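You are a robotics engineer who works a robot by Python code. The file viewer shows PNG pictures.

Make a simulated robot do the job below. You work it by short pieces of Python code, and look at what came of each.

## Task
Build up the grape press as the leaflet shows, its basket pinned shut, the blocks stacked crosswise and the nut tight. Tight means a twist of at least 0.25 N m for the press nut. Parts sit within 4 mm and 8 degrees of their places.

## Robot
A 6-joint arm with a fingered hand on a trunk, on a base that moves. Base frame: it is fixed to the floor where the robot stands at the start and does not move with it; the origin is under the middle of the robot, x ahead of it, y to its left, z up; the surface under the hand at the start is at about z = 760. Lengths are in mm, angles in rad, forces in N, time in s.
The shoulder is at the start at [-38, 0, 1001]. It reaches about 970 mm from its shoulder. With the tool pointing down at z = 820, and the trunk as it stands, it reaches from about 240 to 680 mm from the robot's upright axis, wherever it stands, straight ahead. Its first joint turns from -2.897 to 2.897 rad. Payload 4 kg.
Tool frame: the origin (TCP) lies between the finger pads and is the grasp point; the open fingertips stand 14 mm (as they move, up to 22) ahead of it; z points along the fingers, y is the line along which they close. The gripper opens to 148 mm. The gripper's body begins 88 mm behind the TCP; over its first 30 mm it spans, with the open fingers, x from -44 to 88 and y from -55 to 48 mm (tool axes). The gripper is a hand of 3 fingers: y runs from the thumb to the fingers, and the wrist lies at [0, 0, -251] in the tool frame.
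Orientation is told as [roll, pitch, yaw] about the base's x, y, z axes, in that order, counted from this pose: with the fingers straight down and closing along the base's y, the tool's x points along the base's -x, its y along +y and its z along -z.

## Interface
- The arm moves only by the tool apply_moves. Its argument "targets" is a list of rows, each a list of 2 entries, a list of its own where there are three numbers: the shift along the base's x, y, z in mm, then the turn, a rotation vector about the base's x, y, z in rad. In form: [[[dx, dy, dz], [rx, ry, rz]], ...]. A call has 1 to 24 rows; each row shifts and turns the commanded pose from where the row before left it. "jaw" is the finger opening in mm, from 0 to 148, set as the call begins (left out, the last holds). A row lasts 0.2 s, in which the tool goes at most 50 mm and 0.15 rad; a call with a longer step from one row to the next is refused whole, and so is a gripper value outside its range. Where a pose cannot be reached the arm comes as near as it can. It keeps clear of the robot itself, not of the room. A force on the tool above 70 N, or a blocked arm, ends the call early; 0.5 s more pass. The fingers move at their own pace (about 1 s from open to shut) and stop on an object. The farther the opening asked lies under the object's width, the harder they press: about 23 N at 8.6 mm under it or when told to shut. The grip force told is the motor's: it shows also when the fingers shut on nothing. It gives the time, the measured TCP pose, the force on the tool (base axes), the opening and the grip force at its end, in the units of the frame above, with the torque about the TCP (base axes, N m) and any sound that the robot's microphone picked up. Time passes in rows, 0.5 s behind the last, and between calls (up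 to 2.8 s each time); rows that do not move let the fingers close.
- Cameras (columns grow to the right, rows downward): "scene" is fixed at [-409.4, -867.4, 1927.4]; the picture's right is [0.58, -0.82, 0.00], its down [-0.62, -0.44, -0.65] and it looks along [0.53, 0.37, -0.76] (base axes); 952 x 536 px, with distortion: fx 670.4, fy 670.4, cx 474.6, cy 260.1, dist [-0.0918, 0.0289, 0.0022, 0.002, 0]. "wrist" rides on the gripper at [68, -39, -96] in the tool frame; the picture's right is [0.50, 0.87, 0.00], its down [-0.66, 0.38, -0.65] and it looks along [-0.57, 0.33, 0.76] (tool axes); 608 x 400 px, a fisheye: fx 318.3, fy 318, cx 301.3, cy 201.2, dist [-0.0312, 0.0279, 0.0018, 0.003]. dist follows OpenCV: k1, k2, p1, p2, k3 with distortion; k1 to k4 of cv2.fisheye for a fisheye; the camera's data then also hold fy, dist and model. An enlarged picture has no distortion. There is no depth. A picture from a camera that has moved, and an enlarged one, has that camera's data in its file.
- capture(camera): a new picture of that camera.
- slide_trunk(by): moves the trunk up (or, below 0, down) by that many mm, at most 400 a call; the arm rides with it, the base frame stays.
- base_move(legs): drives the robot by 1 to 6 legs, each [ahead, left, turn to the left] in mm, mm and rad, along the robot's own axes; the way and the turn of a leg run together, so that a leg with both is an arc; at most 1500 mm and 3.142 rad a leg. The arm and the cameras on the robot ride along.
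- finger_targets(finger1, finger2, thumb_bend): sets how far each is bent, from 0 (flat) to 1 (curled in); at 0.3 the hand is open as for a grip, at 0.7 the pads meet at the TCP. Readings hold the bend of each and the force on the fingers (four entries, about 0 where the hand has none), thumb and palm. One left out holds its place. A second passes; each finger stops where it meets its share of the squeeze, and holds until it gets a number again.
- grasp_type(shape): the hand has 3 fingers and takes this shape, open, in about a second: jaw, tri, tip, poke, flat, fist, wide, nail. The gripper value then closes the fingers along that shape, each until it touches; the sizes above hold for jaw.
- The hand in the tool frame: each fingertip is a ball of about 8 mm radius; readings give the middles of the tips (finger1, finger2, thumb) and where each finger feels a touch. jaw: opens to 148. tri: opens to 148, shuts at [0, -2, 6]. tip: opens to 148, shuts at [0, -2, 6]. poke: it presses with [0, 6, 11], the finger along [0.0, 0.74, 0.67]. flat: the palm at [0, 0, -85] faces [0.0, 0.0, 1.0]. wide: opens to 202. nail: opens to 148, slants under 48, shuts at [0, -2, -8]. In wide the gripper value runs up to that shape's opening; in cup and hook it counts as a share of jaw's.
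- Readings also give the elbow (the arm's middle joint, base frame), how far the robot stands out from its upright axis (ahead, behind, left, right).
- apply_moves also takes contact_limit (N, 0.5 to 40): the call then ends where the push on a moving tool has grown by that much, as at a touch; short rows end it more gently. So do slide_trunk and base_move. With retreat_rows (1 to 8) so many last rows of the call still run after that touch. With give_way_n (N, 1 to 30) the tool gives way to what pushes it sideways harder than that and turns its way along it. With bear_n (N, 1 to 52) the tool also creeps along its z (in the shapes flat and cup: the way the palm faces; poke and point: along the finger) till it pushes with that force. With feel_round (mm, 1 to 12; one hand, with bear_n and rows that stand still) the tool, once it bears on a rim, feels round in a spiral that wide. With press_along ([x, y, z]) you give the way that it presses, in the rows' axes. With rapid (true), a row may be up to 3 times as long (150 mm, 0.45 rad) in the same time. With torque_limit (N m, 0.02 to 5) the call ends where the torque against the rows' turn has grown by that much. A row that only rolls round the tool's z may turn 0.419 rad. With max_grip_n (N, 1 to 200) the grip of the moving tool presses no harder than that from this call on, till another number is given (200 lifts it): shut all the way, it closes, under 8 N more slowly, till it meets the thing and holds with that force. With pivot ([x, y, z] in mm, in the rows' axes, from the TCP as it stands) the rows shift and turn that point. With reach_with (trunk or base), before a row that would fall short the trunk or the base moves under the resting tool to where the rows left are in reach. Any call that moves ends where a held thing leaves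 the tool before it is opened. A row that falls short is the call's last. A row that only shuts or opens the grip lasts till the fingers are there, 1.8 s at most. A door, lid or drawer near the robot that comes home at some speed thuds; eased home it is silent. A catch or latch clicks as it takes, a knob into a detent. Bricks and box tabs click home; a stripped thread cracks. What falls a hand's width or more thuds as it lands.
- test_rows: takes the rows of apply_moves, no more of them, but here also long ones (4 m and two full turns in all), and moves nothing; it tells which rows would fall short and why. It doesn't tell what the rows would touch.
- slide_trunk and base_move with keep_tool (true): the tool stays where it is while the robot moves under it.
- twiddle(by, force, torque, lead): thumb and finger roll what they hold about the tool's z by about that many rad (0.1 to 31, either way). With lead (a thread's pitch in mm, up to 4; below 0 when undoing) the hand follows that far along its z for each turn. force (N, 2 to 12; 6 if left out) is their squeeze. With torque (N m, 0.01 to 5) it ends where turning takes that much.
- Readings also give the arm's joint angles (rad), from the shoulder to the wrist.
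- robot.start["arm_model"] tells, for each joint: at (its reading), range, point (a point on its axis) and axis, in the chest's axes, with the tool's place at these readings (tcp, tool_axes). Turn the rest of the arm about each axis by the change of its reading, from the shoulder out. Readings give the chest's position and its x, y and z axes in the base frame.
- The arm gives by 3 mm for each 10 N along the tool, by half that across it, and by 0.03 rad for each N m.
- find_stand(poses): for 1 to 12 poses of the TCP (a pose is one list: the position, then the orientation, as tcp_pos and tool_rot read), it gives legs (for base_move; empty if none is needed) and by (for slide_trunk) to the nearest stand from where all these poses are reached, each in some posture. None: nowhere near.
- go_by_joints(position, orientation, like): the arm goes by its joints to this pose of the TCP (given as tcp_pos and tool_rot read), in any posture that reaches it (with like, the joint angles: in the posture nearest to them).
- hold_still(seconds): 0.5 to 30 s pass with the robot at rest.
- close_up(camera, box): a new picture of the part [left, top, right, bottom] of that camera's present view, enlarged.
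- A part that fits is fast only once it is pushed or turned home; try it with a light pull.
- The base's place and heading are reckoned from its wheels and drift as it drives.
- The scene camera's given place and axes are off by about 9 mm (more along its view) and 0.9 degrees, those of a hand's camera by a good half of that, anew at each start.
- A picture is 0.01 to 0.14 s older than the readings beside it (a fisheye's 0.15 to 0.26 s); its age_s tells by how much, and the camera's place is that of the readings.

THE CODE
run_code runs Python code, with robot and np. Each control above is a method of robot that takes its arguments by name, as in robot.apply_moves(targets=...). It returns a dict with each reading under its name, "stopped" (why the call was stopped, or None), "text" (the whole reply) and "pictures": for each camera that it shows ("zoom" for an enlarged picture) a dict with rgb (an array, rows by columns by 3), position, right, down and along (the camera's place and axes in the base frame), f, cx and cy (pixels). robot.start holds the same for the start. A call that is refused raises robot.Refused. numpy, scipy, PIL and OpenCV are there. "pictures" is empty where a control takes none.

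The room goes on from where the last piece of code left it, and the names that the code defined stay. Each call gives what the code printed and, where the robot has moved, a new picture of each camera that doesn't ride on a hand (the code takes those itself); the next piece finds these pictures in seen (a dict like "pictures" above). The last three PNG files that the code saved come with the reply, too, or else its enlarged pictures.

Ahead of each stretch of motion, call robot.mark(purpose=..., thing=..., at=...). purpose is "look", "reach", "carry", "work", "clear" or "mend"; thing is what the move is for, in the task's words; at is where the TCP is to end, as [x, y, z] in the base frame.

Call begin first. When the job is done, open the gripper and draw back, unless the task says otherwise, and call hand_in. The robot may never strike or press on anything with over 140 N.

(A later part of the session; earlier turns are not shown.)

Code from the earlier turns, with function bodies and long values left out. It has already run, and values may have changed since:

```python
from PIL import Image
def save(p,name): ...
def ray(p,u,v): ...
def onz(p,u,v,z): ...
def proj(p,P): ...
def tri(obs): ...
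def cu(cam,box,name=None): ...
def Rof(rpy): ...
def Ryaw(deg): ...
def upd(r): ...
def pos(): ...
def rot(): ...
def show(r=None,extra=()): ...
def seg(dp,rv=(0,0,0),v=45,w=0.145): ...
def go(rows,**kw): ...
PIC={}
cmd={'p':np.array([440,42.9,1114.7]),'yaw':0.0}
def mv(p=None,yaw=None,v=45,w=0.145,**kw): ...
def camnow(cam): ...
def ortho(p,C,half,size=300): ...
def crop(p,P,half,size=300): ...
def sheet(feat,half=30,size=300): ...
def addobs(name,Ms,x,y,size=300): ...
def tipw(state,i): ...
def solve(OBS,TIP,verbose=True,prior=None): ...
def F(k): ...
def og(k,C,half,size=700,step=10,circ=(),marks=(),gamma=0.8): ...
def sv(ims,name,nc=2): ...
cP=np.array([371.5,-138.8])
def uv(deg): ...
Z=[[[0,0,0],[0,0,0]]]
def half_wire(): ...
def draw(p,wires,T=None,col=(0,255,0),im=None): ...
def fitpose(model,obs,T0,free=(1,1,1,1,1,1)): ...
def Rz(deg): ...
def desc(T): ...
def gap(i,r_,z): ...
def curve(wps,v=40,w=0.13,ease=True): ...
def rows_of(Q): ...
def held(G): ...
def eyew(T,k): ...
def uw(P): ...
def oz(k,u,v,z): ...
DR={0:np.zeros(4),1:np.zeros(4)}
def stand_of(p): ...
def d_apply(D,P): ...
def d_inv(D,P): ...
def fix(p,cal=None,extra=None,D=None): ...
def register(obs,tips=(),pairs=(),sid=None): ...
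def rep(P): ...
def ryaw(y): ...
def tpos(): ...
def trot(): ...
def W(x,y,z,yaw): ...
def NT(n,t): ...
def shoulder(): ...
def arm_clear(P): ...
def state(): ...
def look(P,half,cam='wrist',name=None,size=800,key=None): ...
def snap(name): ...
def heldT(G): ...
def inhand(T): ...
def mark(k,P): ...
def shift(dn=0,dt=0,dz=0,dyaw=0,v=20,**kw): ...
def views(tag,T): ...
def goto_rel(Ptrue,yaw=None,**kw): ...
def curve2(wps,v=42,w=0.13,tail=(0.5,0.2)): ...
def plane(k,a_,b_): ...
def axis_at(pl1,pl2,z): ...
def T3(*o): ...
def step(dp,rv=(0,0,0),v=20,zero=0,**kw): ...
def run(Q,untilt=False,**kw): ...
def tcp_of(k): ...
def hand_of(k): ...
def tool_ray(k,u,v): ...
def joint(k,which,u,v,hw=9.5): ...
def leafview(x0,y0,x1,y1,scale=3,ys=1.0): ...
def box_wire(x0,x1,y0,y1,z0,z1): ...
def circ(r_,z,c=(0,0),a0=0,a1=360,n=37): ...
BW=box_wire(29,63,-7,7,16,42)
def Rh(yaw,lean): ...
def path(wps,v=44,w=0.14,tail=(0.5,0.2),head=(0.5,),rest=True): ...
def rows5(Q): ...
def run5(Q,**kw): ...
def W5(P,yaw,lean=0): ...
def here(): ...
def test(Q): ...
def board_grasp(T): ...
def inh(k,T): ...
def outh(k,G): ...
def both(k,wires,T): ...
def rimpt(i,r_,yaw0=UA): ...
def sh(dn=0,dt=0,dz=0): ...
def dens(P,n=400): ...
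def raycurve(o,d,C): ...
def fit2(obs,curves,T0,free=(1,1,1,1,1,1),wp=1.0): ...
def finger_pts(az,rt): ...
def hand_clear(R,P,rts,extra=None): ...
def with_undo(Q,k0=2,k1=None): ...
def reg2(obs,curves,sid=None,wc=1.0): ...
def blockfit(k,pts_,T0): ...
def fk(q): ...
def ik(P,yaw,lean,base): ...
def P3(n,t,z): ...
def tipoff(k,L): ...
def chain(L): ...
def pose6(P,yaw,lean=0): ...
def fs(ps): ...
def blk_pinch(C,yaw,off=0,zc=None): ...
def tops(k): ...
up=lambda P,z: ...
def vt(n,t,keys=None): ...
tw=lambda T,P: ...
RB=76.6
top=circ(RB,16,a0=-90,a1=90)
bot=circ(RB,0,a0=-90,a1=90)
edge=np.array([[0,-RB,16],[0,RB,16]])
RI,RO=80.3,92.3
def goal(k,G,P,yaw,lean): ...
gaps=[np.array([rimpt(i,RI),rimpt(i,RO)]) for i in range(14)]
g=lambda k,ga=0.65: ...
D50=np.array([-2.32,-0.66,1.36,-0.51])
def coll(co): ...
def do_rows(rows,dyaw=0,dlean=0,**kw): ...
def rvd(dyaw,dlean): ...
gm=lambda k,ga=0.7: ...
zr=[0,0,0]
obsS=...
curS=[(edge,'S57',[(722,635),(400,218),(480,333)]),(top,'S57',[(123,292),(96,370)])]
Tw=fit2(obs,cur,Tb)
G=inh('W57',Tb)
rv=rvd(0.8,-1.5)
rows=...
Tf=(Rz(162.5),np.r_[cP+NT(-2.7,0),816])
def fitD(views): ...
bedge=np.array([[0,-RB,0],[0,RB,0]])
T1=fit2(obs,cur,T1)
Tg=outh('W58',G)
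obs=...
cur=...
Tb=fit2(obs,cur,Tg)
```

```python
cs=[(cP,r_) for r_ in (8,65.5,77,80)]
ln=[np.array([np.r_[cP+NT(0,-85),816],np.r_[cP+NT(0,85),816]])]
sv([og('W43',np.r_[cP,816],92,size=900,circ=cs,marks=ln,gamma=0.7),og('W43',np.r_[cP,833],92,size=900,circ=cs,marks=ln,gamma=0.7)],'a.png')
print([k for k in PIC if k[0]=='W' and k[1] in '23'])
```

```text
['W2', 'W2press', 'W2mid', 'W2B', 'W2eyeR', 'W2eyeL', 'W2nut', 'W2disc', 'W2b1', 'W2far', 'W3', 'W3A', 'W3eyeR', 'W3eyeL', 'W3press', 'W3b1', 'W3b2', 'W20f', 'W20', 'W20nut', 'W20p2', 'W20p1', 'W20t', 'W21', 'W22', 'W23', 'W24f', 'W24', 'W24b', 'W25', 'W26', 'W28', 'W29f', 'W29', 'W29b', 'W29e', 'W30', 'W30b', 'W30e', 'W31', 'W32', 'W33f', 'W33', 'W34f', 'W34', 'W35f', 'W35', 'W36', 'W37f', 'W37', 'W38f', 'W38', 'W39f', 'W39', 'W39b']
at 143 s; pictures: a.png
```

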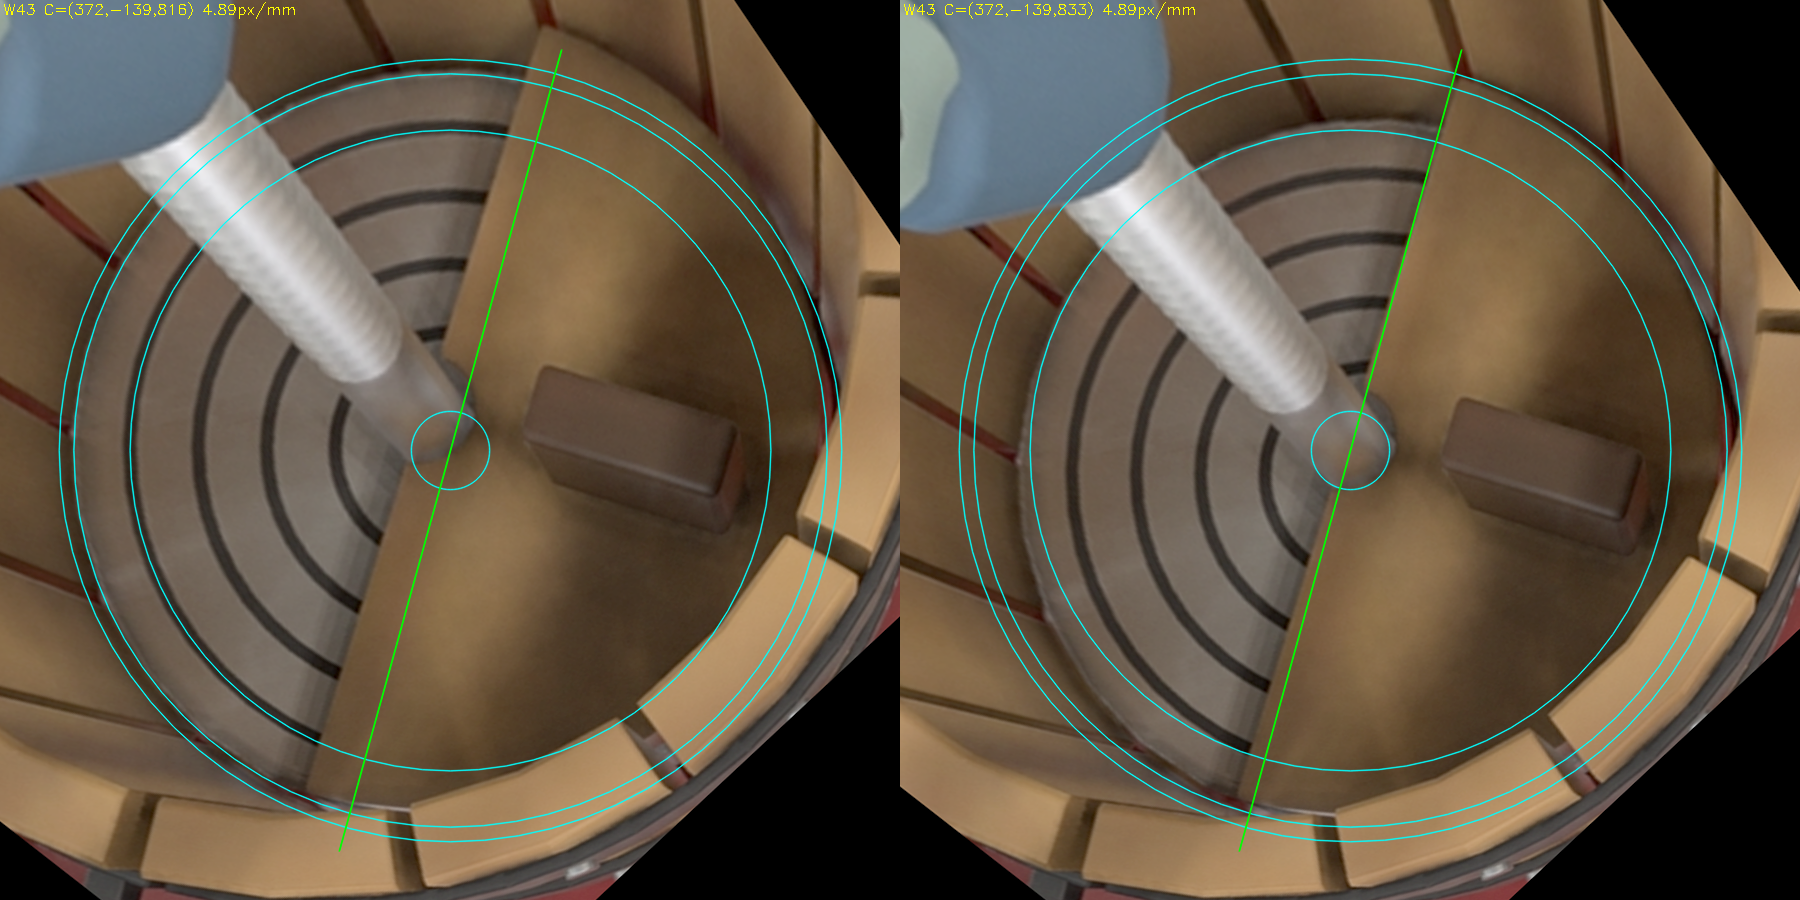

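```python
Rt,Pt=hand_of('W58'); print(uw(Pt),Pt[2])
G=inh('W58',Tb); pinch=G[0].T@(np.array([0,2.6,0.6])-G[1]); print(pinch.round(1))
def pn_at(deg): th=np.radians(deg); return -7.9-((pinch[0]-10)*np.cos(th)-(pinch[2]-16)*np.sin(th))
now=uw(Pt+Rt@[0,2.6,0.6]); dn=pn_at(24)-now[0]; print(now,pn_at(2.8),pn_at(24),dn)
for n_,z_,l_ in ((uw(Pt)[0]+dn,884.5,17.5),(-33,866,17.5),(-38.9,854,14.5),(-44.3,846.5,12)):
    print(hand_clear(Rh(-107,l_),np.r_[cP+NT(n_,1),z_],(13,13,79)))
assert 6<dn<11
robot.mark(purpose='mend',thing='second press board',at=[343.,-130.,884.5])
r=upd(robot.finger_targets(thumb_bend=0.32)); show(extra=('finger forces','fingertips'))
rv=rvd(0.3,4.3)
fr=[(0,3.5,0.25),(0.16,3.7,0.3),(0.22,3.5,0.3),(0.24,3,0.15),(0.22,2.3,0),(0.16,1.5,0)]
rows=[[sh(a*(dn-0.8),0,b_).tolist(),(rv*f_).tolist()] for a,b_,f_ in fr]+Z*2
r=do_rows(rows,0.3,4.3,contact_limit=9); show(extra=('finger forces',))
snap('W59f'); print(uw(tpos()))
look(np.r_[cP+NT(-15,0),865],90,key='W59',size=1000); look(np.r_[cP+NT(-20,0),872],75,cam='scene',key='S59',size=1000)
sv([draw(PIC['W59'],gaps,None,im=gm('W59'))],'a.png',1); sv([gm('S59')],'b.png',1)
```

```text
[-38.2210879   -0.13510208] 867.2462330311146
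[38.2  1.  30.8]
[-35.55433447  -0.22831448] -35.30226480934897 -27.58672432683268 7.9676101480910475
{'f1': {'sp': 9}, 'f2': {'sp': 8}, 'th': {'wall': 2}, 'palm': {'sp': 11}, 'cam': {}}
{'f1': {'sp': 11}, 'f2': {'sp': 11}, 'th': {'wall': 5, 'tray': 14}, 'palm': {'sp': 5}, 'cam': {}}
{'f1': {'wall': 23, 'sp': 17}, 'f2': {'wall': 23, 'sp': 17}, 'th': {'wall': 6, 'tray': 4}, 'palm': {'sp': 6}, 'cam': {}}
{'f1': {'wall': 20, 'sp': 22, 'tray': 23}, 'f2': {'wall': 20, 'sp': 22, 'tray': 23}, 'th': {'wall': 8, 'tray': -3}, 'palm': {'wall': 24, 'sp': 7}, 'cam': {}}
t 144.4 stop None pos [334.7, -127.5, 866.9] rot deg [  13.3   -0.1 -106.7] F [-1.0, -0.2, -1.0] M [-0.03, -0.01, 0.0] gap 70.9 gf 10.7
   finger forces [10.8, 10.9, 0.0, 0.0, 0.0, 0.0]
   fingertips [[11.9, 2.5, 0.0], [-11.3, 2.4, 0.2], [-0.5, -83.1, 5.2]]
   > mean force: [-1.15, 0.14, -0.07]
   > touch: [[7.2, 2.1, 0.8], [-7.3, 1.7, 1.2], -]
t 146.2 stop None pos [342.5, -129.9, 883.3] rot deg [  17.5    0.3 -106.4] F [-1.0, 0.9, -2.3] M [-0.01, 0.04, 0.01] gap 71.4 gf 11.0
   finger forces [10.5, 10.6, 0.1, 0.0, 0.1, 0.0]
   > mean force: [-1.72, 0.17, -1.41]
   > touch: [[6.5, 1.9, 0.8], [-7.1, 2.4, 1.0], -]
   > joints allow a turn about the tool's z of: [2.269, -3.665]
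[-32.32919576   0.43121194]
at 146 s; pictures: scene, a.png, b.png
```

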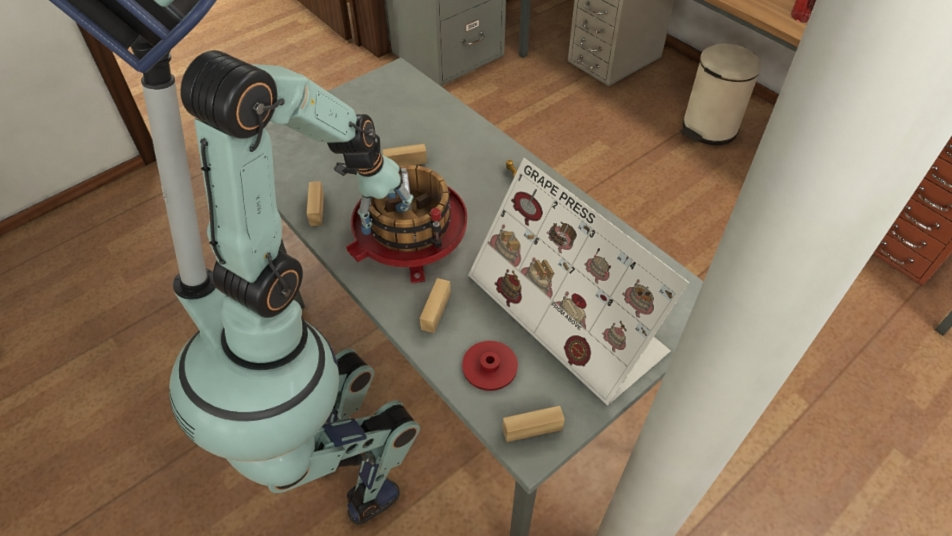

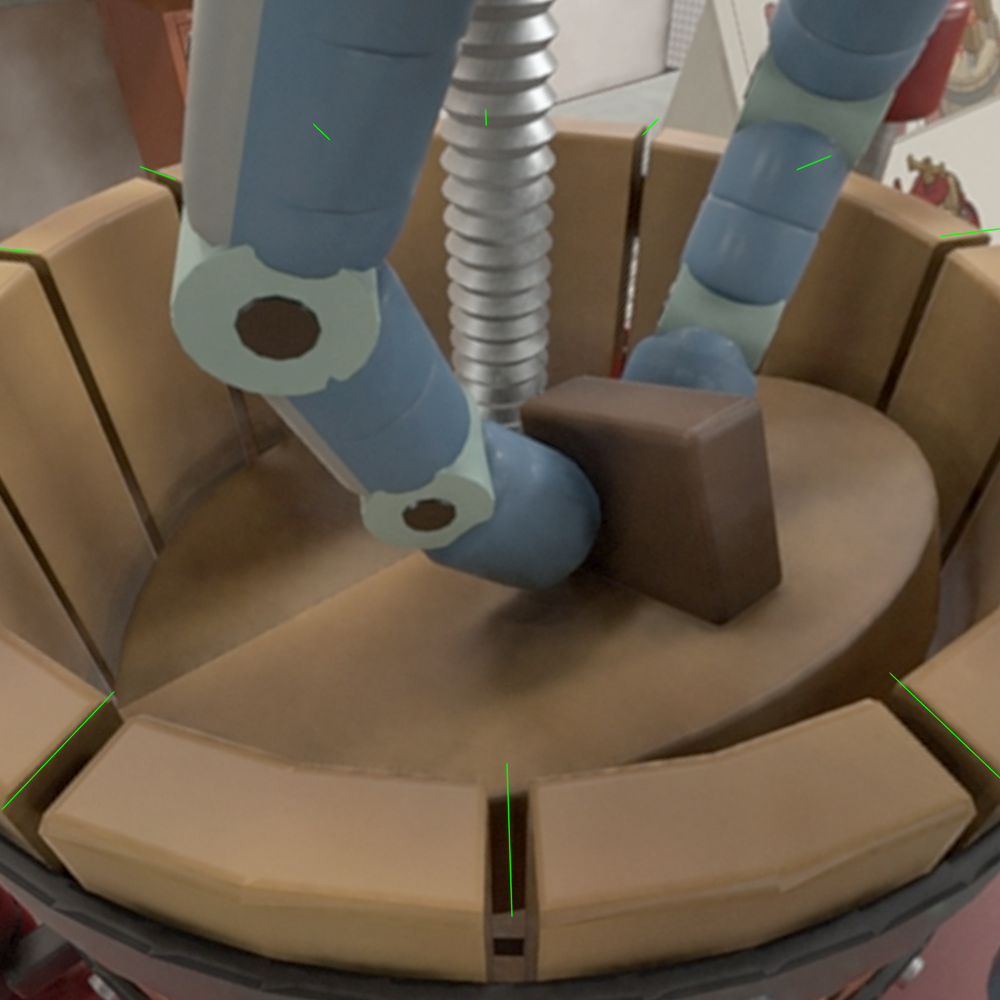

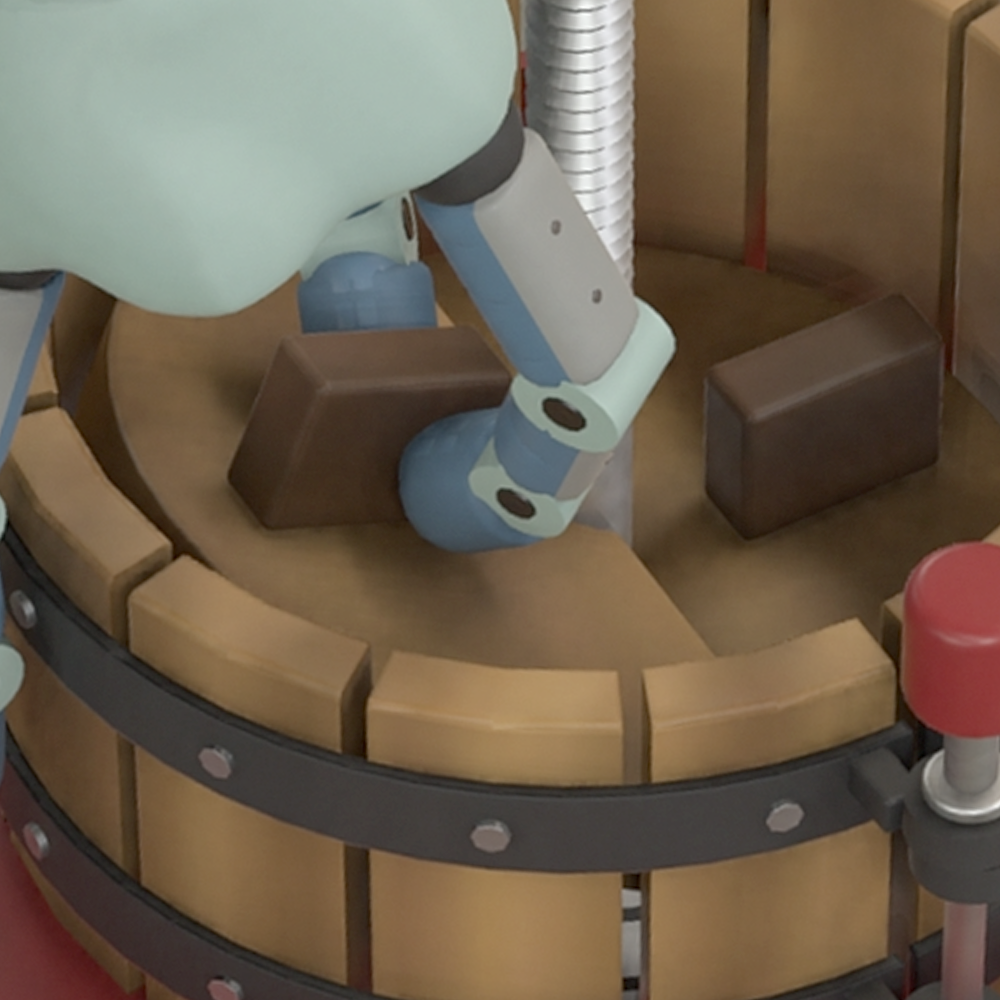

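```python
reg2([(rimpt(1,RI),'W59',117,707),(rimpt(2,RI),'W59',508,785),(rimpt(3,RI),'W59',887,688),(rimpt(11,RI),'W59',175,183),(rimpt(12,RI),'W59',36,258),(rimpt(8,RI),'W59',643,137),(rimpt(6,RI),'W59',942,244)],[])
Tg=outh('W59',G)
obs=[([29,-7,42],'W59',520,405),([29,7,42],'W59',580,375),([63,7,42],'W59',760,395),([63,-7,42],'W59',692,438),([63,-7,16],'W59',720,626),([63,7,16],'W59',782,583)]
cur=[(edge,'W59',[(120,708),(270,629),(418,552)]),(top,'W59',[(770,375),(850,397),(915,445),(938,510),(905,588),(800,678),(650,756),(508,797)]),(bot,'W59',[(510,913),(938,620)])]
obsS=[([63,-7,42],'S59',288,335),([63,7,42],'S59',327,384),([29,-7,42],'S59',473,327),([29,7,42],'S59',515,376),([63,-7,16],'S59',228,479),([63,7,16],'S59',266,529),([0,10,16],'S59',613,533)]
curS=[(edge,'S59',[(713,655),(440,307)]),(top,'S59',[(115,310),(108,380),(140,475),(195,555)])]
Tb=fit2(obs+obsS,cur+curS,Tg); desc(Tb); print(uw(Tb[1]))
Tw=fit2(obs,cur,Tb); desc(Tw); print(uw(Tw[1]))
for T_ in (Tb,Tw):
  for P in ([0,-76,0],[0,76,0],[76.6,0,0],[76.6,0,16],[0,0,16],[10,0,16]): 
    w=tw(T_,P); print(P,uw(w).round(1),w[2].round(1))
G=inh('W59',Tb); print('pinch',(G[0].T@(np.array([0,2.2,1.0])-G[1])).round(1),uw(hand_of('W59')[1]),hand_of('W59')[1][2])
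sv([draw(PIC['W59'],BW,Tb),draw(PIC['S59'],BW,Tb)],'a.png'); Image.open('a.png').resize((1800,900),Image.LANCZOS).save('a.png')
```

```text
drift [-3.47 -1.34  0.68 -0.72] pts [0.3 0.5 0.4 0.3 0.4 0.6 0.2] curves []
pts [1.5 0.8 0.3 0.8 0.4 1.  1.1 1.5 1.1 1.7 1.2 0.7 0.6] curves [-0.2 -0.4 -0.7 -0.2  0.5  0.9 -0.2 -0.7 -0.6 -0.7 -0.3 -0.6  0.1 -0.3  0.3  0.8  0.1 -0.7 -1.5]
  at [ 366.7 -136.1  839.8] ZYX deg [162.72 -23.78  -0.29]
[-5.31230394  1.28069347]
pts [1.5 0.7 0.7 0.4 0.5 1.2] curves [-0.  -0.3 -0.8 -0.4  0.2  0.6 -0.2 -0.5 -0.2 -0.2  0.1 -0.1  0. ]
  at [ 366.9 -135.3  840.3] ZYX deg [163.58 -23.47  -0.72]
[-5.3892667   2.12626039]
[0, -76, 0] [-2.8 77.2] 840.2
[0, 76, 0] [ -7.8 -74.7] 839.5
[76.6, 0, 0] [-75.3   3.5] 870.7
[76.6, 0, 16] [-68.9   3.2] 885.3
[0, 0, 16] [1.1 1. ] 854.5
[10, 0, 16] [-8.   1.3] 858.5
[0, -76, 0] [-3.8 78.1] 841.1
[0, 76, 0] [ -7.  -73.8] 839.4
[76.6, 0, 0] [-75.6   3.3] 870.7
[76.6, 0, 16] [-69.2   3. ] 885.4
[0, 0, 16] [1.  1.8] 854.9
[10, 0, 16] [-8.2  2. ] 858.9
pinch [38.8  1.5 30.3] [-31.07353497   0.43935239] 883.4486521388424
at 146 s; pictures: a.png
```

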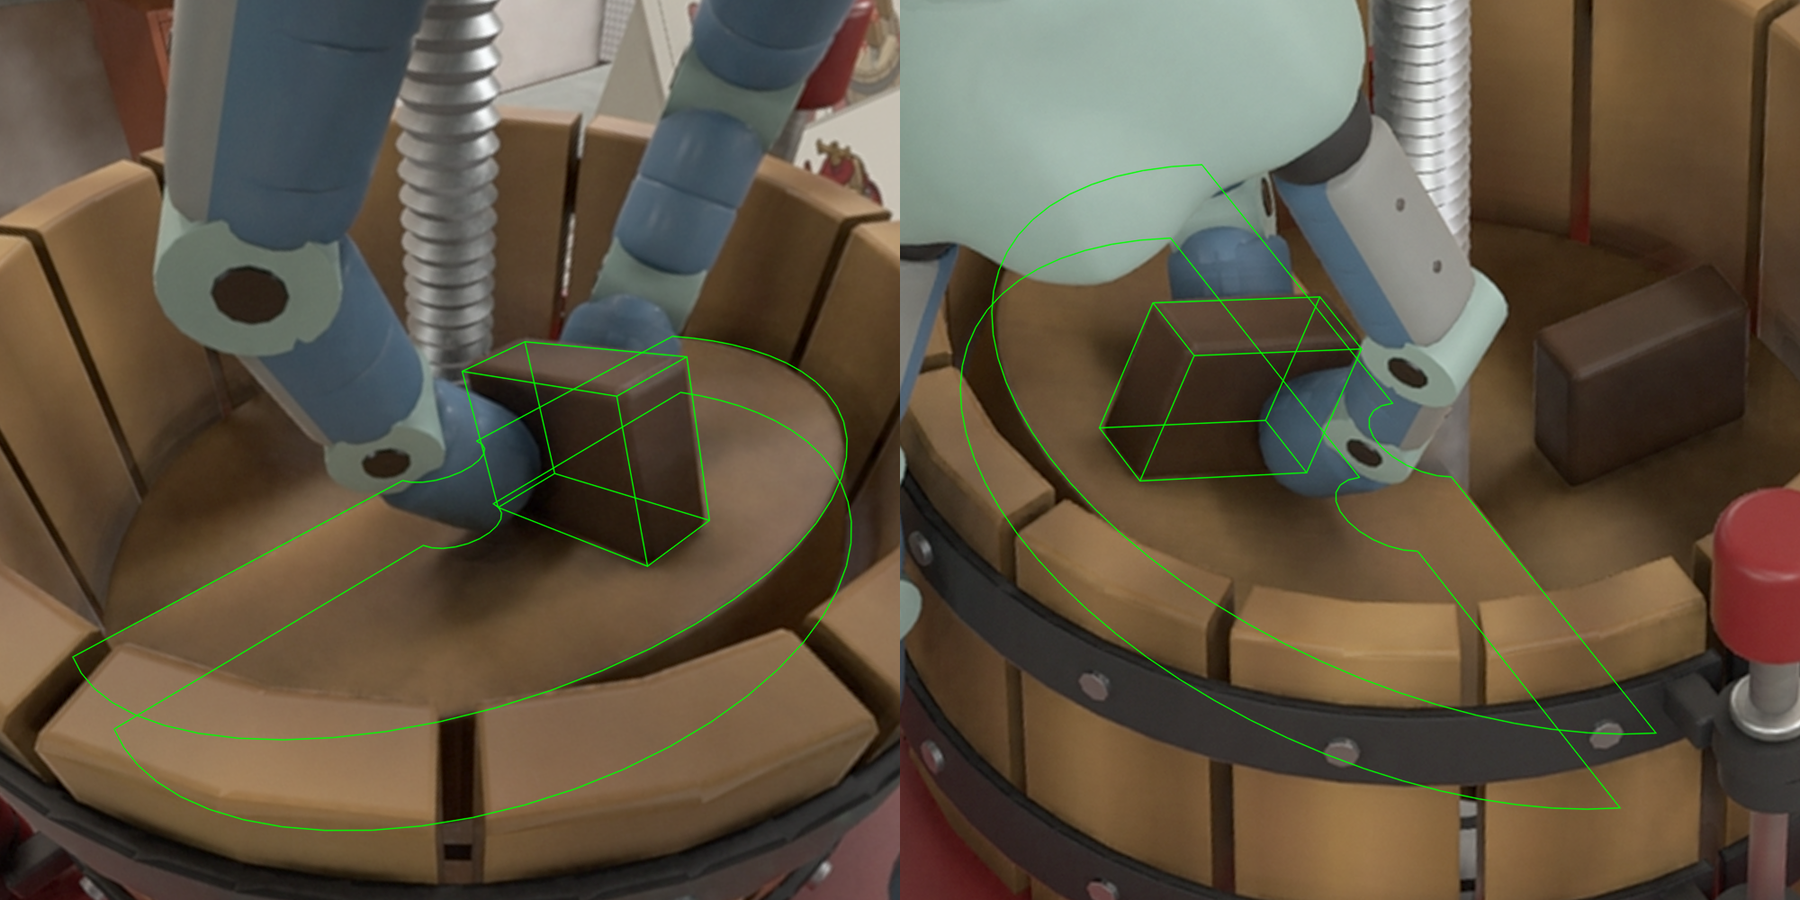

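```python
robot.mark(purpose='carry',thing='second press board',at=[331.,-126.5,847.])
rows=[[sh(-1.1,-0.5,-0.5).tolist(),zr],[sh(-0.3,-0.2,-1.5).tolist(),zr]]+[[[0,0,-2.],zr]]*6+Z
r=do_rows(rows,contact_limit=3.5); show(extra=('finger forces',))
snap('W60f'); print(uw(tpos())); Tg=outh('W60f',G); desc(Tg); print(uw(Tg[1]))
look(np.r_[cP+NT(-15,0),855],90,key='W60',size=900); look(np.r_[cP+NT(-20,0),862],75,cam='scene',key='S60',size=900)
sv([draw(PIC['W60'],BW,Tg),draw(PIC['S60'],BW,Tg)],'a.png')
```

```text
t 148.2 stop None pos [340.3, -129.9, 870.3] rot deg [  17.5    0.3 -106.4] F [-0.5, 0.2, -0.6] M [0.02, 0.02, -0.02] gap 71.4 gf 10.6
   finger forces [10.7, 10.7, 0.0, 0.1, 0.1, 0.0]
   > touch: [[6.6, 2.2, 0.6], [-7.3, 2.4, 1.0], -]
   > joints allow a turn about the tool's z of: [2.269, -3.84]
[-33.56082737  -0.69741383]
  at [ 363.7 -137.6  826.1] ZYX deg [162.58 -23.7   -0.16]
[-7.79100725 -0.92002026]
at 148 s; pictures: scene, a.png
```

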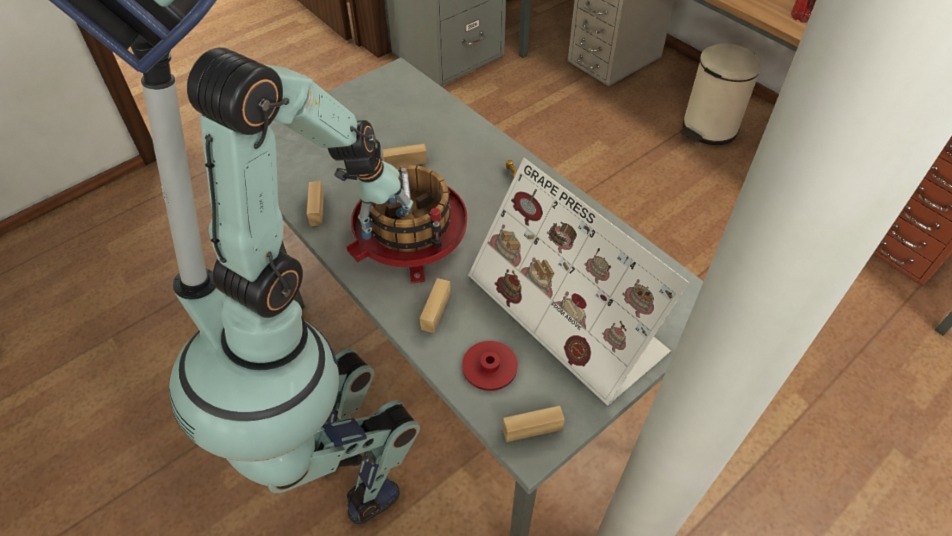

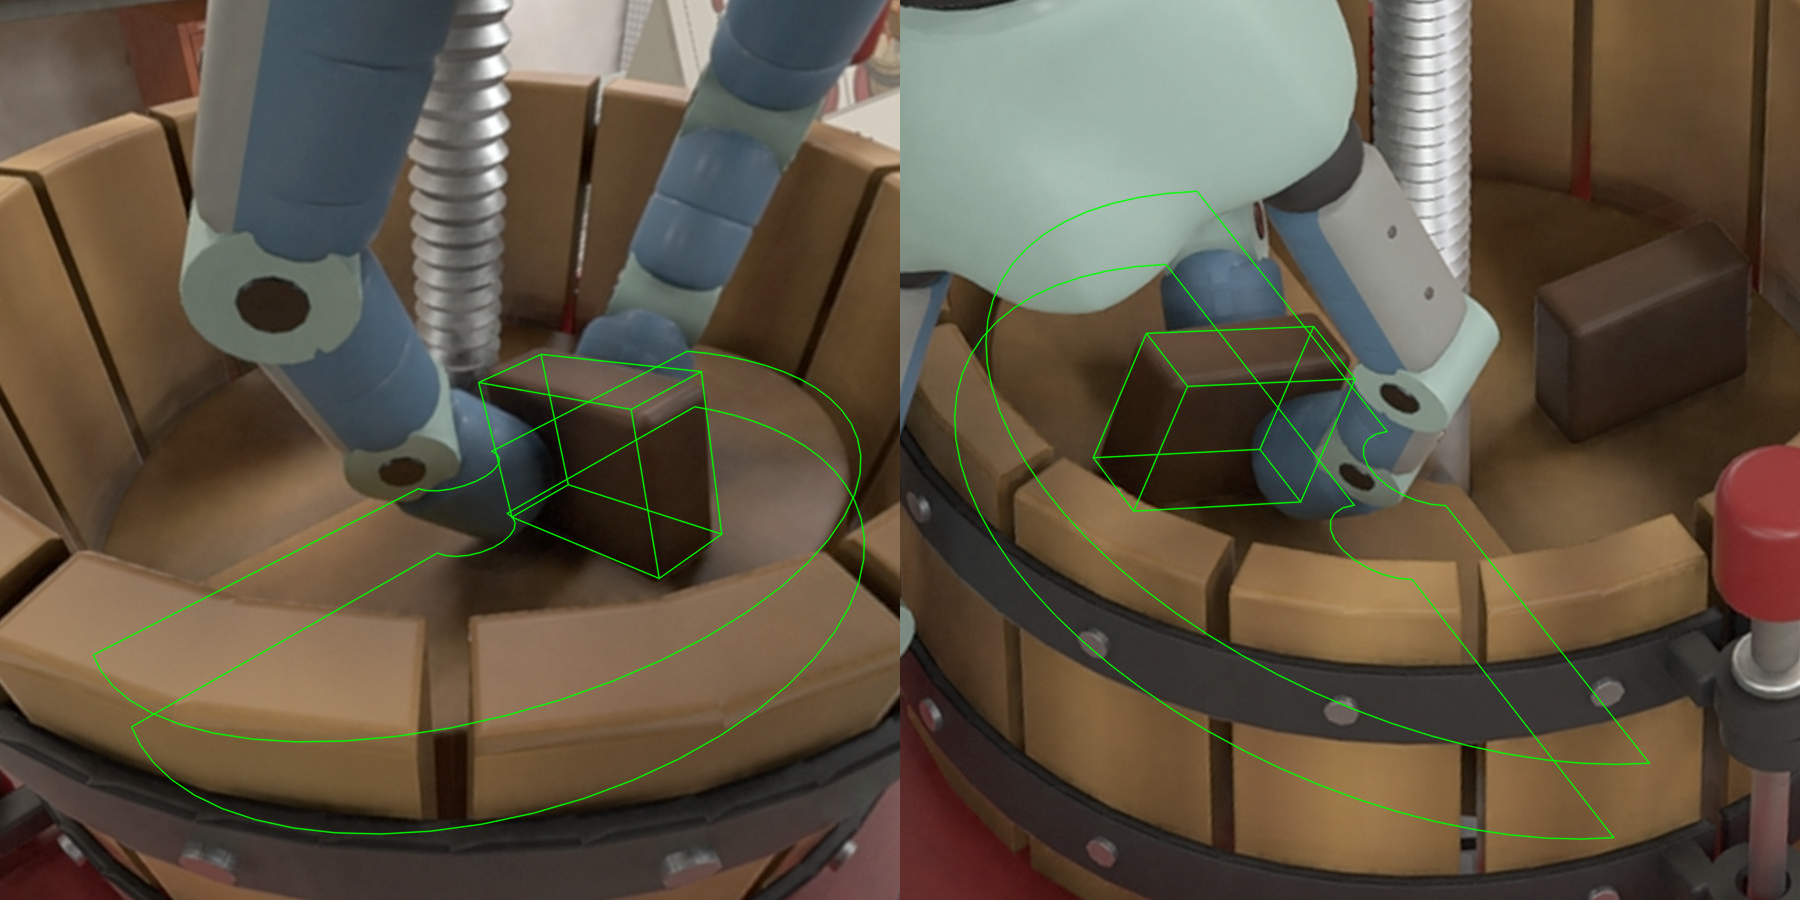

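```python
look(np.r_[cP+NT(-15,0),855],90,key='W60',size=1000); look(np.r_[cP+NT(-20,0),862],75,cam='scene',key='S60',size=1000)
sv([draw(PIC['W60'],gaps,None,im=gm('W60'))],'a.png',1); sv([gm('S60')],'b.png',1)
```

```text
at 148 s; pictures: a.png, b.png
```

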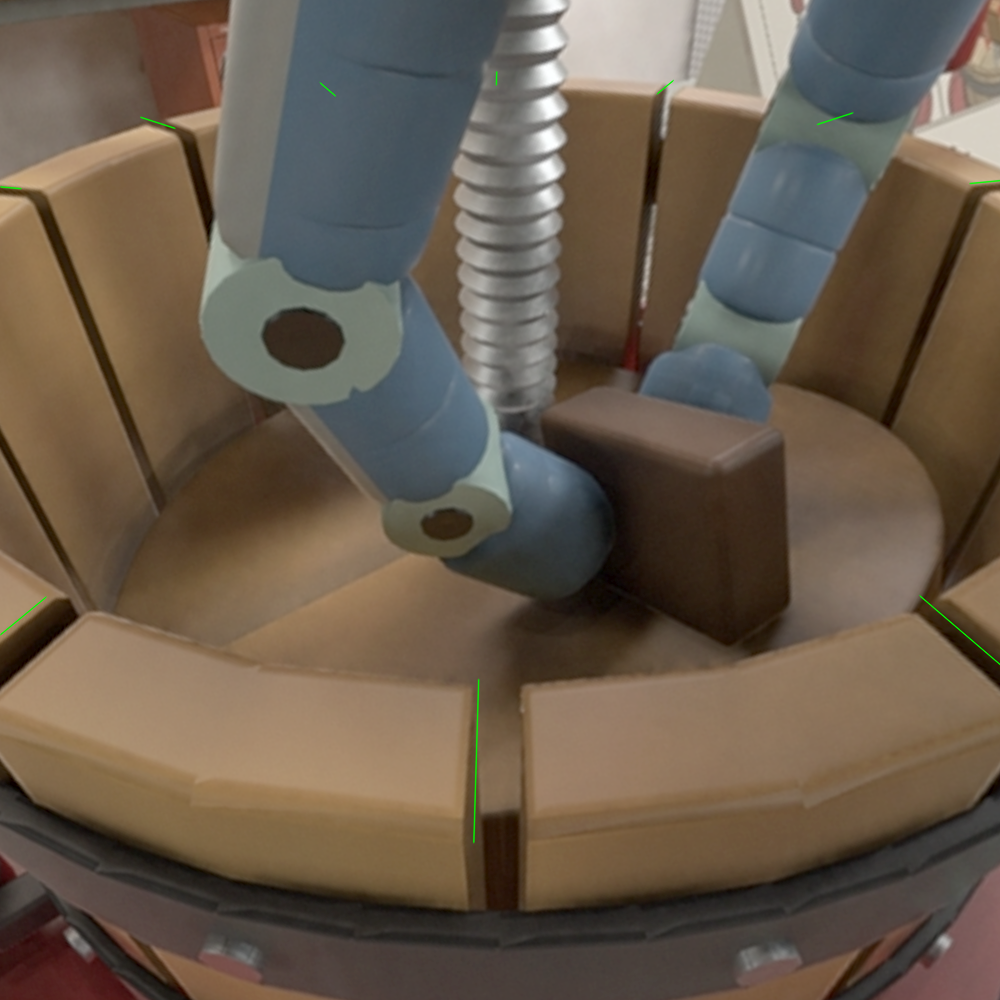

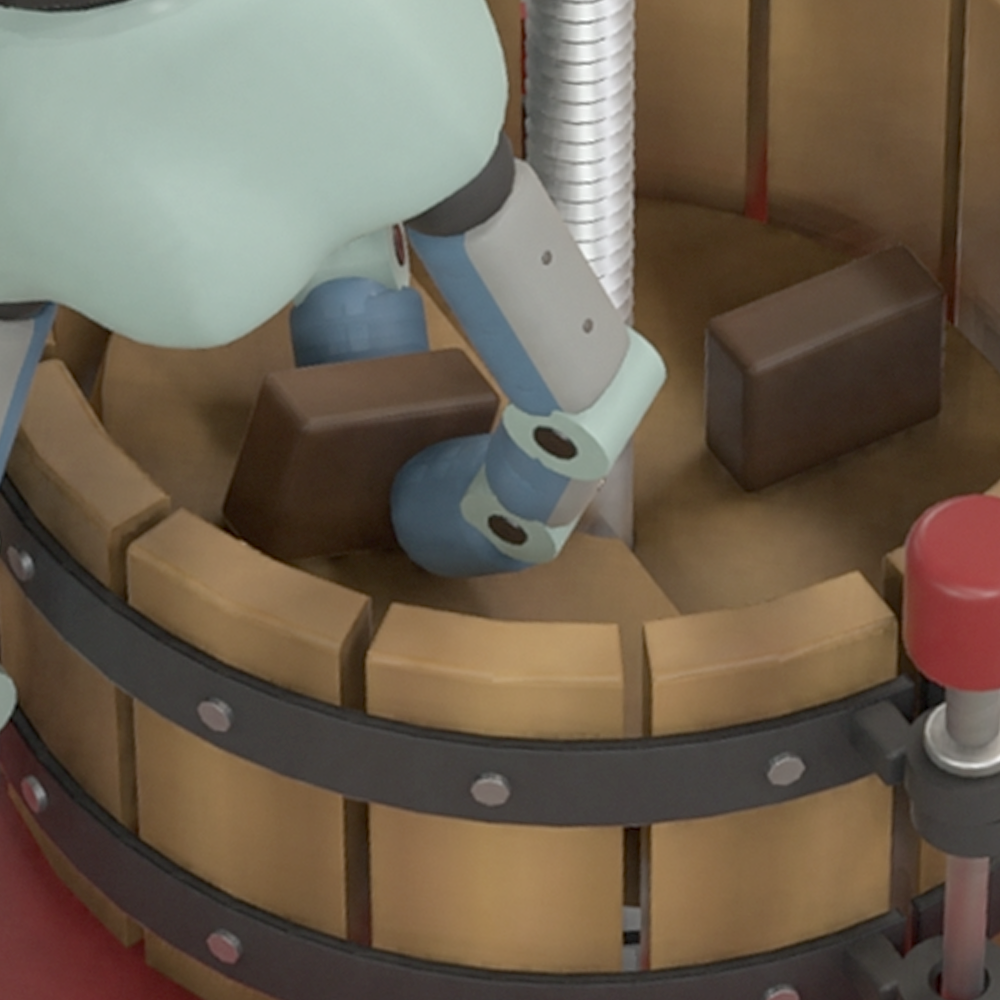

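```python
reg2([(rimpt(1,RI),'W60',78,607),(rimpt(2,RI),'W60',498,686),(rimpt(3,RI),'W60',930,607),(rimpt(11,RI),'W60',182,130),(rimpt(12,RI),'W60',35,194),(rimpt(8,RI),'W60',664,97),(rimpt(6,RI),'W60',976,192)],[])
Tg=outh('W60',G)
obs=[([29,-7,42],'W60',540,412),([29,7,42],'W60',603,385),([63,7,42],'W60',785,430),([63,-7,42],'W60',714,473),([63,-7,16],'W60',729,648),([63,7,16],'W60',792,603)]
cur=[(edge,'W60',[(232,643),(405,556)]),(top,'W60',[(780,383),(860,412),(925,468),(943,530),(920,598),(500,811)])]
obsS=[([63,-7,42],'S60',269,373),([63,7,42],'S60',307,421),([29,-7,42],'S60',461,347),([29,7,42],'S60',501,399),([63,-7,16],'S60',222,516),([0,10,16],'S60',624,541)]
curS=[(edge,'S60',[(678,612),(414,275),(495,385)]),(top,'S60',[(110,337),(102,400)])]
Tb=fit2(obs+obsS,cur+curS,Tg); desc(Tb); print(uw(Tb[1]))
for P in ([0,-76,0],[0,76,0],[76.6,0,0],[76.6,0,16],[0,0,16],[10,0,16]): 
    w=tw(Tb,P); print(P,uw(w).round(1),w[2].round(1))
G=inh('W60',Tb); print('pinch',(G[0].T@(np.array([0,2.2,1.0])-G[1])).round(1),uw(hand_of('W60')[1]),hand_of('W60')[1][2])
for k,pts in (('S59',[(750,540),(938,461)]),('S60',[(751,492),(941,414)])): print(k,[uw(oz(k,x,y,833)).round(1) for x,y in pts])
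```

```text
drift [-2.08 -0.31  1.73 -0.67] pts [0.6 0.1 0.4 0.7 0.2 0.3 0.4] curves []
pts [1.6 0.9 0.4 0.6 0.3 0.7 0.5 1.5 0.5 1.3 1.3 0.8] curves [-0.2 -0.2 -0.1  0.5  0.7  0.3 -0.   0.1 -0.6  0.1 -0.8  0.2 -0. ]
  at [ 367.9 -137.8  828.6] ZYX deg [162.77 -19.52  -0.17]
[-3.71155156 -0.00646744]
[0, -76, 0] [-1.4 76. ] 828.8
[0, 76, 0] [ -6. -76.] 828.4
[76.6, 0, 0] [-75.8   2.2] 854.2
[76.6, 0, 16] [-70.5   2. ] 869.3
[0, 0, 16] [ 1.6 -0.2] 843.7
[10, 0, 16] [-7.8  0.1] 847.0
pinch [39.   1.1 30.6] [-32.6757428   -0.34969776] 870.7264303933359
S59 [array([28.4, -3.9]), array([62.4, -4.6])]
S60 [array([28.5, -3.7]), array([62.5, -4.7])]
at 148 s; pictures: none, as the robot has not moved
```

```python
rv=rvd(0,-6.0)
fr=[(-0.8,-2.4,0.03),(-0.8,-2.4,0.04),(-0.6,-2.4,0.05),(-0.5,-2.4,0.06),(-0.5,-2.4,0.08),(-1.4,-2.1,0.16),(-1.5,-2.1,0.16),(-1.5,-2.1,0.16),(-1.5,-2.1,0.16),(-1.2,-1.8,0.10),(-0.3,-1.2,0)]
rows=[[sh(a,0,b_).tolist(),(rv*f_).tolist()] for a,b_,f_ in fr]+Z*2
print(np.sum(fr,0))
r=do_rows(rows,0,-6.0,contact_limit=6); show(extra=('finger forces',))
snap('W61f'); print(uw(tpos()))
Tf=(Rz(162.7),np.r_[cP+NT(-2.,0),817])
look(np.r_[cP+NT(-15,0),845],90,key='W61',size=900); look(np.r_[cP+NT(-10,0),855],80,cam='scene',key='S61',size=900)
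sv([draw(PIC['W61'],BW,Tf),draw(PIC['S61'],BW,Tf)],'a.png')
```

```text
[-10.6 -23.4   1. ]
t 151.3 stop stopped in row 13: the force on the tool changed by as much as was asked; the commanded pose now lies on the row's line, as far along as the tool got pos [330.5, -128.2, 848.0] rot deg [  11.9    0.1 -106.4] F [0.5, -0.2, 0.1] M [-0.01, -0.05, -0.02] gap 72.4 gf 11.4
   finger forces [11.3, 11.2, 0.0, 0.1, 0.0, 0.0]
   > mean force: [0.62, 1.12, 5.05]
   > touch: [[7.8, 3.3, 2.0], [-6.9, 3.2, 1.3], -]
   > joints allow a turn about the tool's z of: [2.269, -3.665]
   > stopped in row 13: the force on the tool changed by as much as was asked; the commanded pose now lies on the row's line, as far along as the tool got
[-42.53497694  -0.28247568]
at 151 s; pictures: scene, a.png
```

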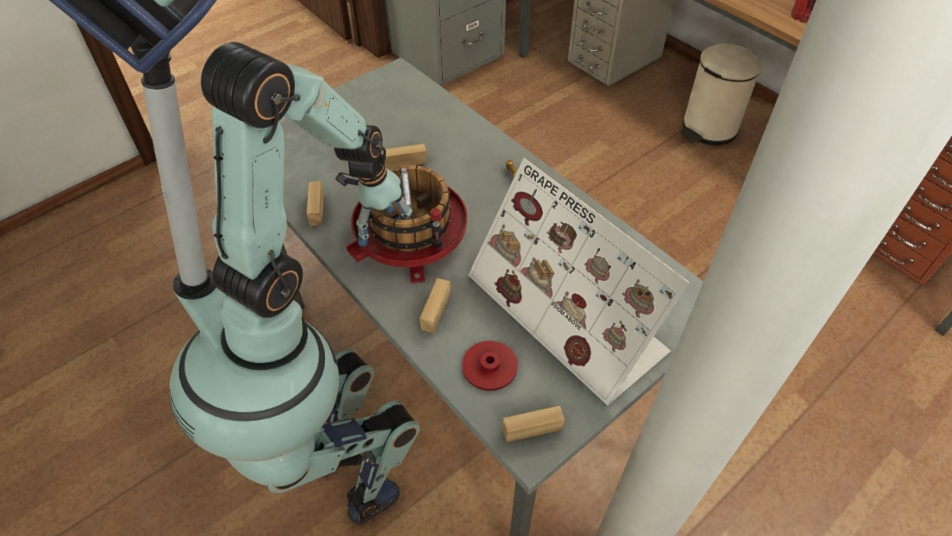

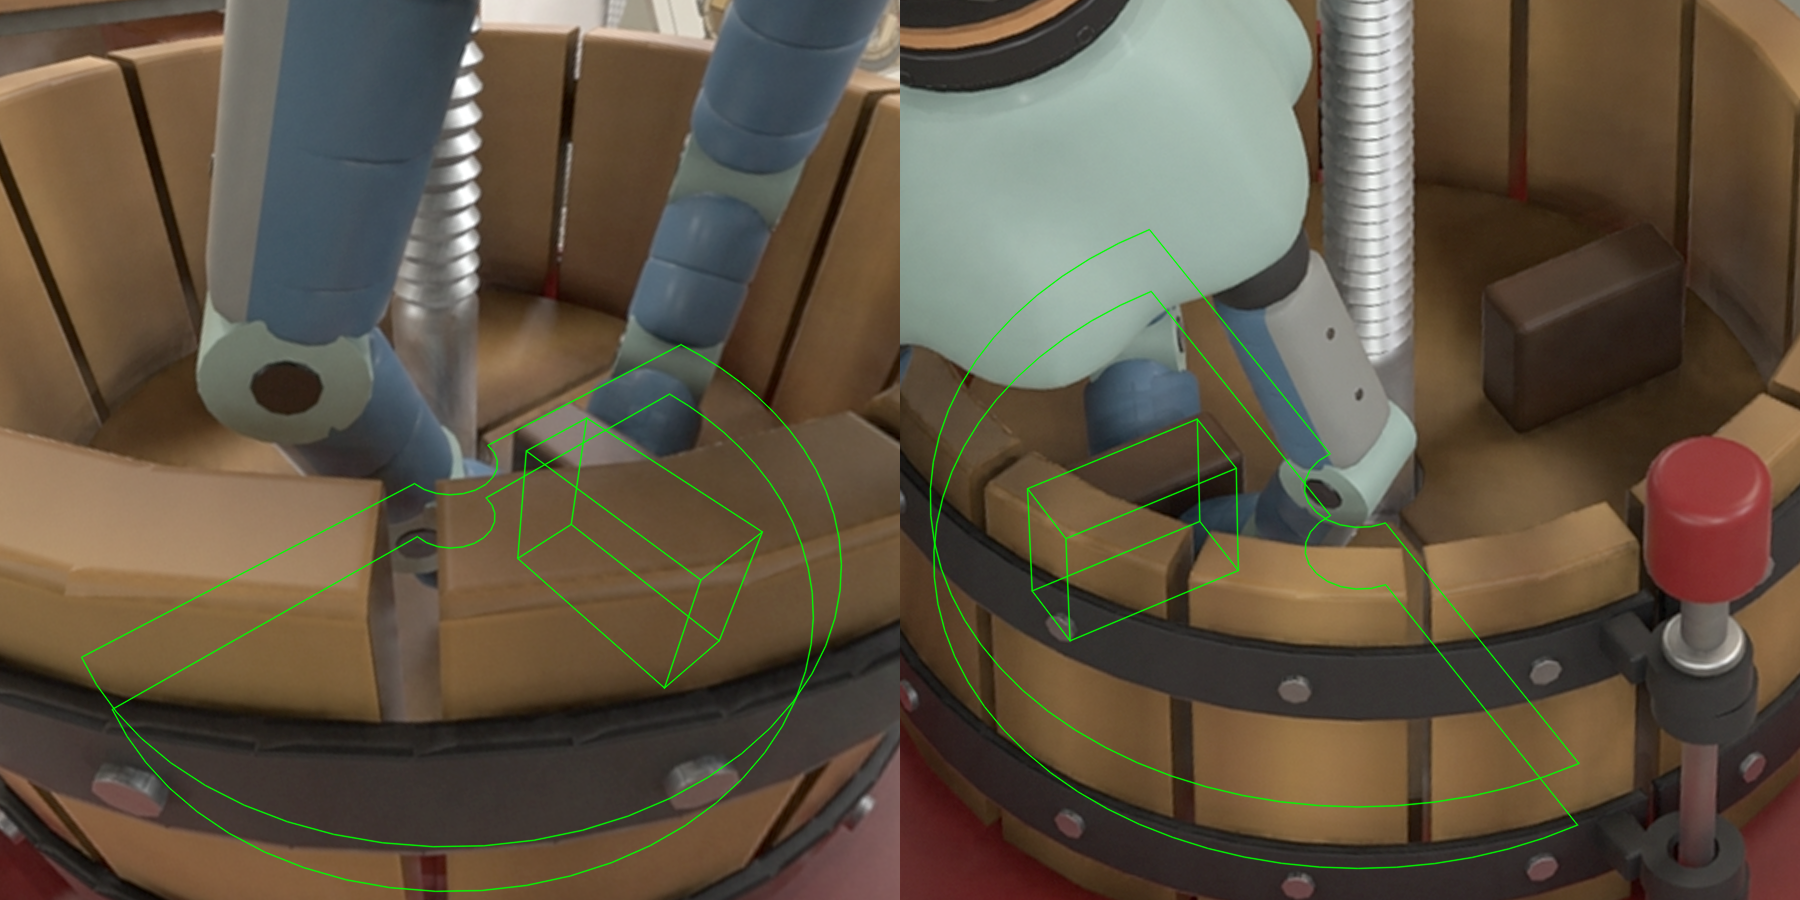

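```python
robot.mark(purpose='clear',thing='second press board',at=[310.,-118.,955.])
r=upd(robot.finger_targets(finger1=0.61,finger2=0.61)); show(extra=('bend','fingertips'))
c=cmd['p'].copy()
Q=path([[*(c+sh(-1,0,45)),cmd['yaw'],cmd['lean']],[*(c+sh(-6,1,82)),cmd['yaw']-1,9],[*(c+sh(-24,6,108)),cmd['yaw']-4,5]],v=30,head=(0.5,),tail=(0.6,0.3)); test(Q)
r=run5(Q); show()
snap('W62f')
look(np.r_[cP+NT(0,0),850],105,key='W62',size=1000); look(np.r_[cP+NT(0,0),860],95,cam='scene',key='S62',size=1000)
sv([draw(PIC['W62'],gaps,None,im=gm('W62'))],'a.png',1); sv([gm('S62')],'b.png',1)
```

```text
t 152.5 stop None pos [330.6, -128.2, 847.8] rot deg [  11.8    0.1 -106.4] F [-0.9, -0.3, -0.6] M [0.01, -0.03, 0.02] gap 82.5 gf 0.0
   bend [0.61, 0.61, 0.33]
   fingertips [[22.0, 13.2, 6.5], [-20.5, 12.1, 6.0], [-0.5, -83.1, 5.2]]
   > mean force: [0.01, -0.23, 0.02]
every row is in reach
t 154.2 stop None pos [309.1, -115.7, 955.6] rot deg [   5.5    0.1 -110.2] F [-0.4, -1.2, 0.7] M [0.01, 0.0, -0.01] gap 82.4 gf 0.3
   > joints allow a turn about the tool's z of: [2.443, -3.491]
at 154 s; pictures: scene, a.png, b.png
```

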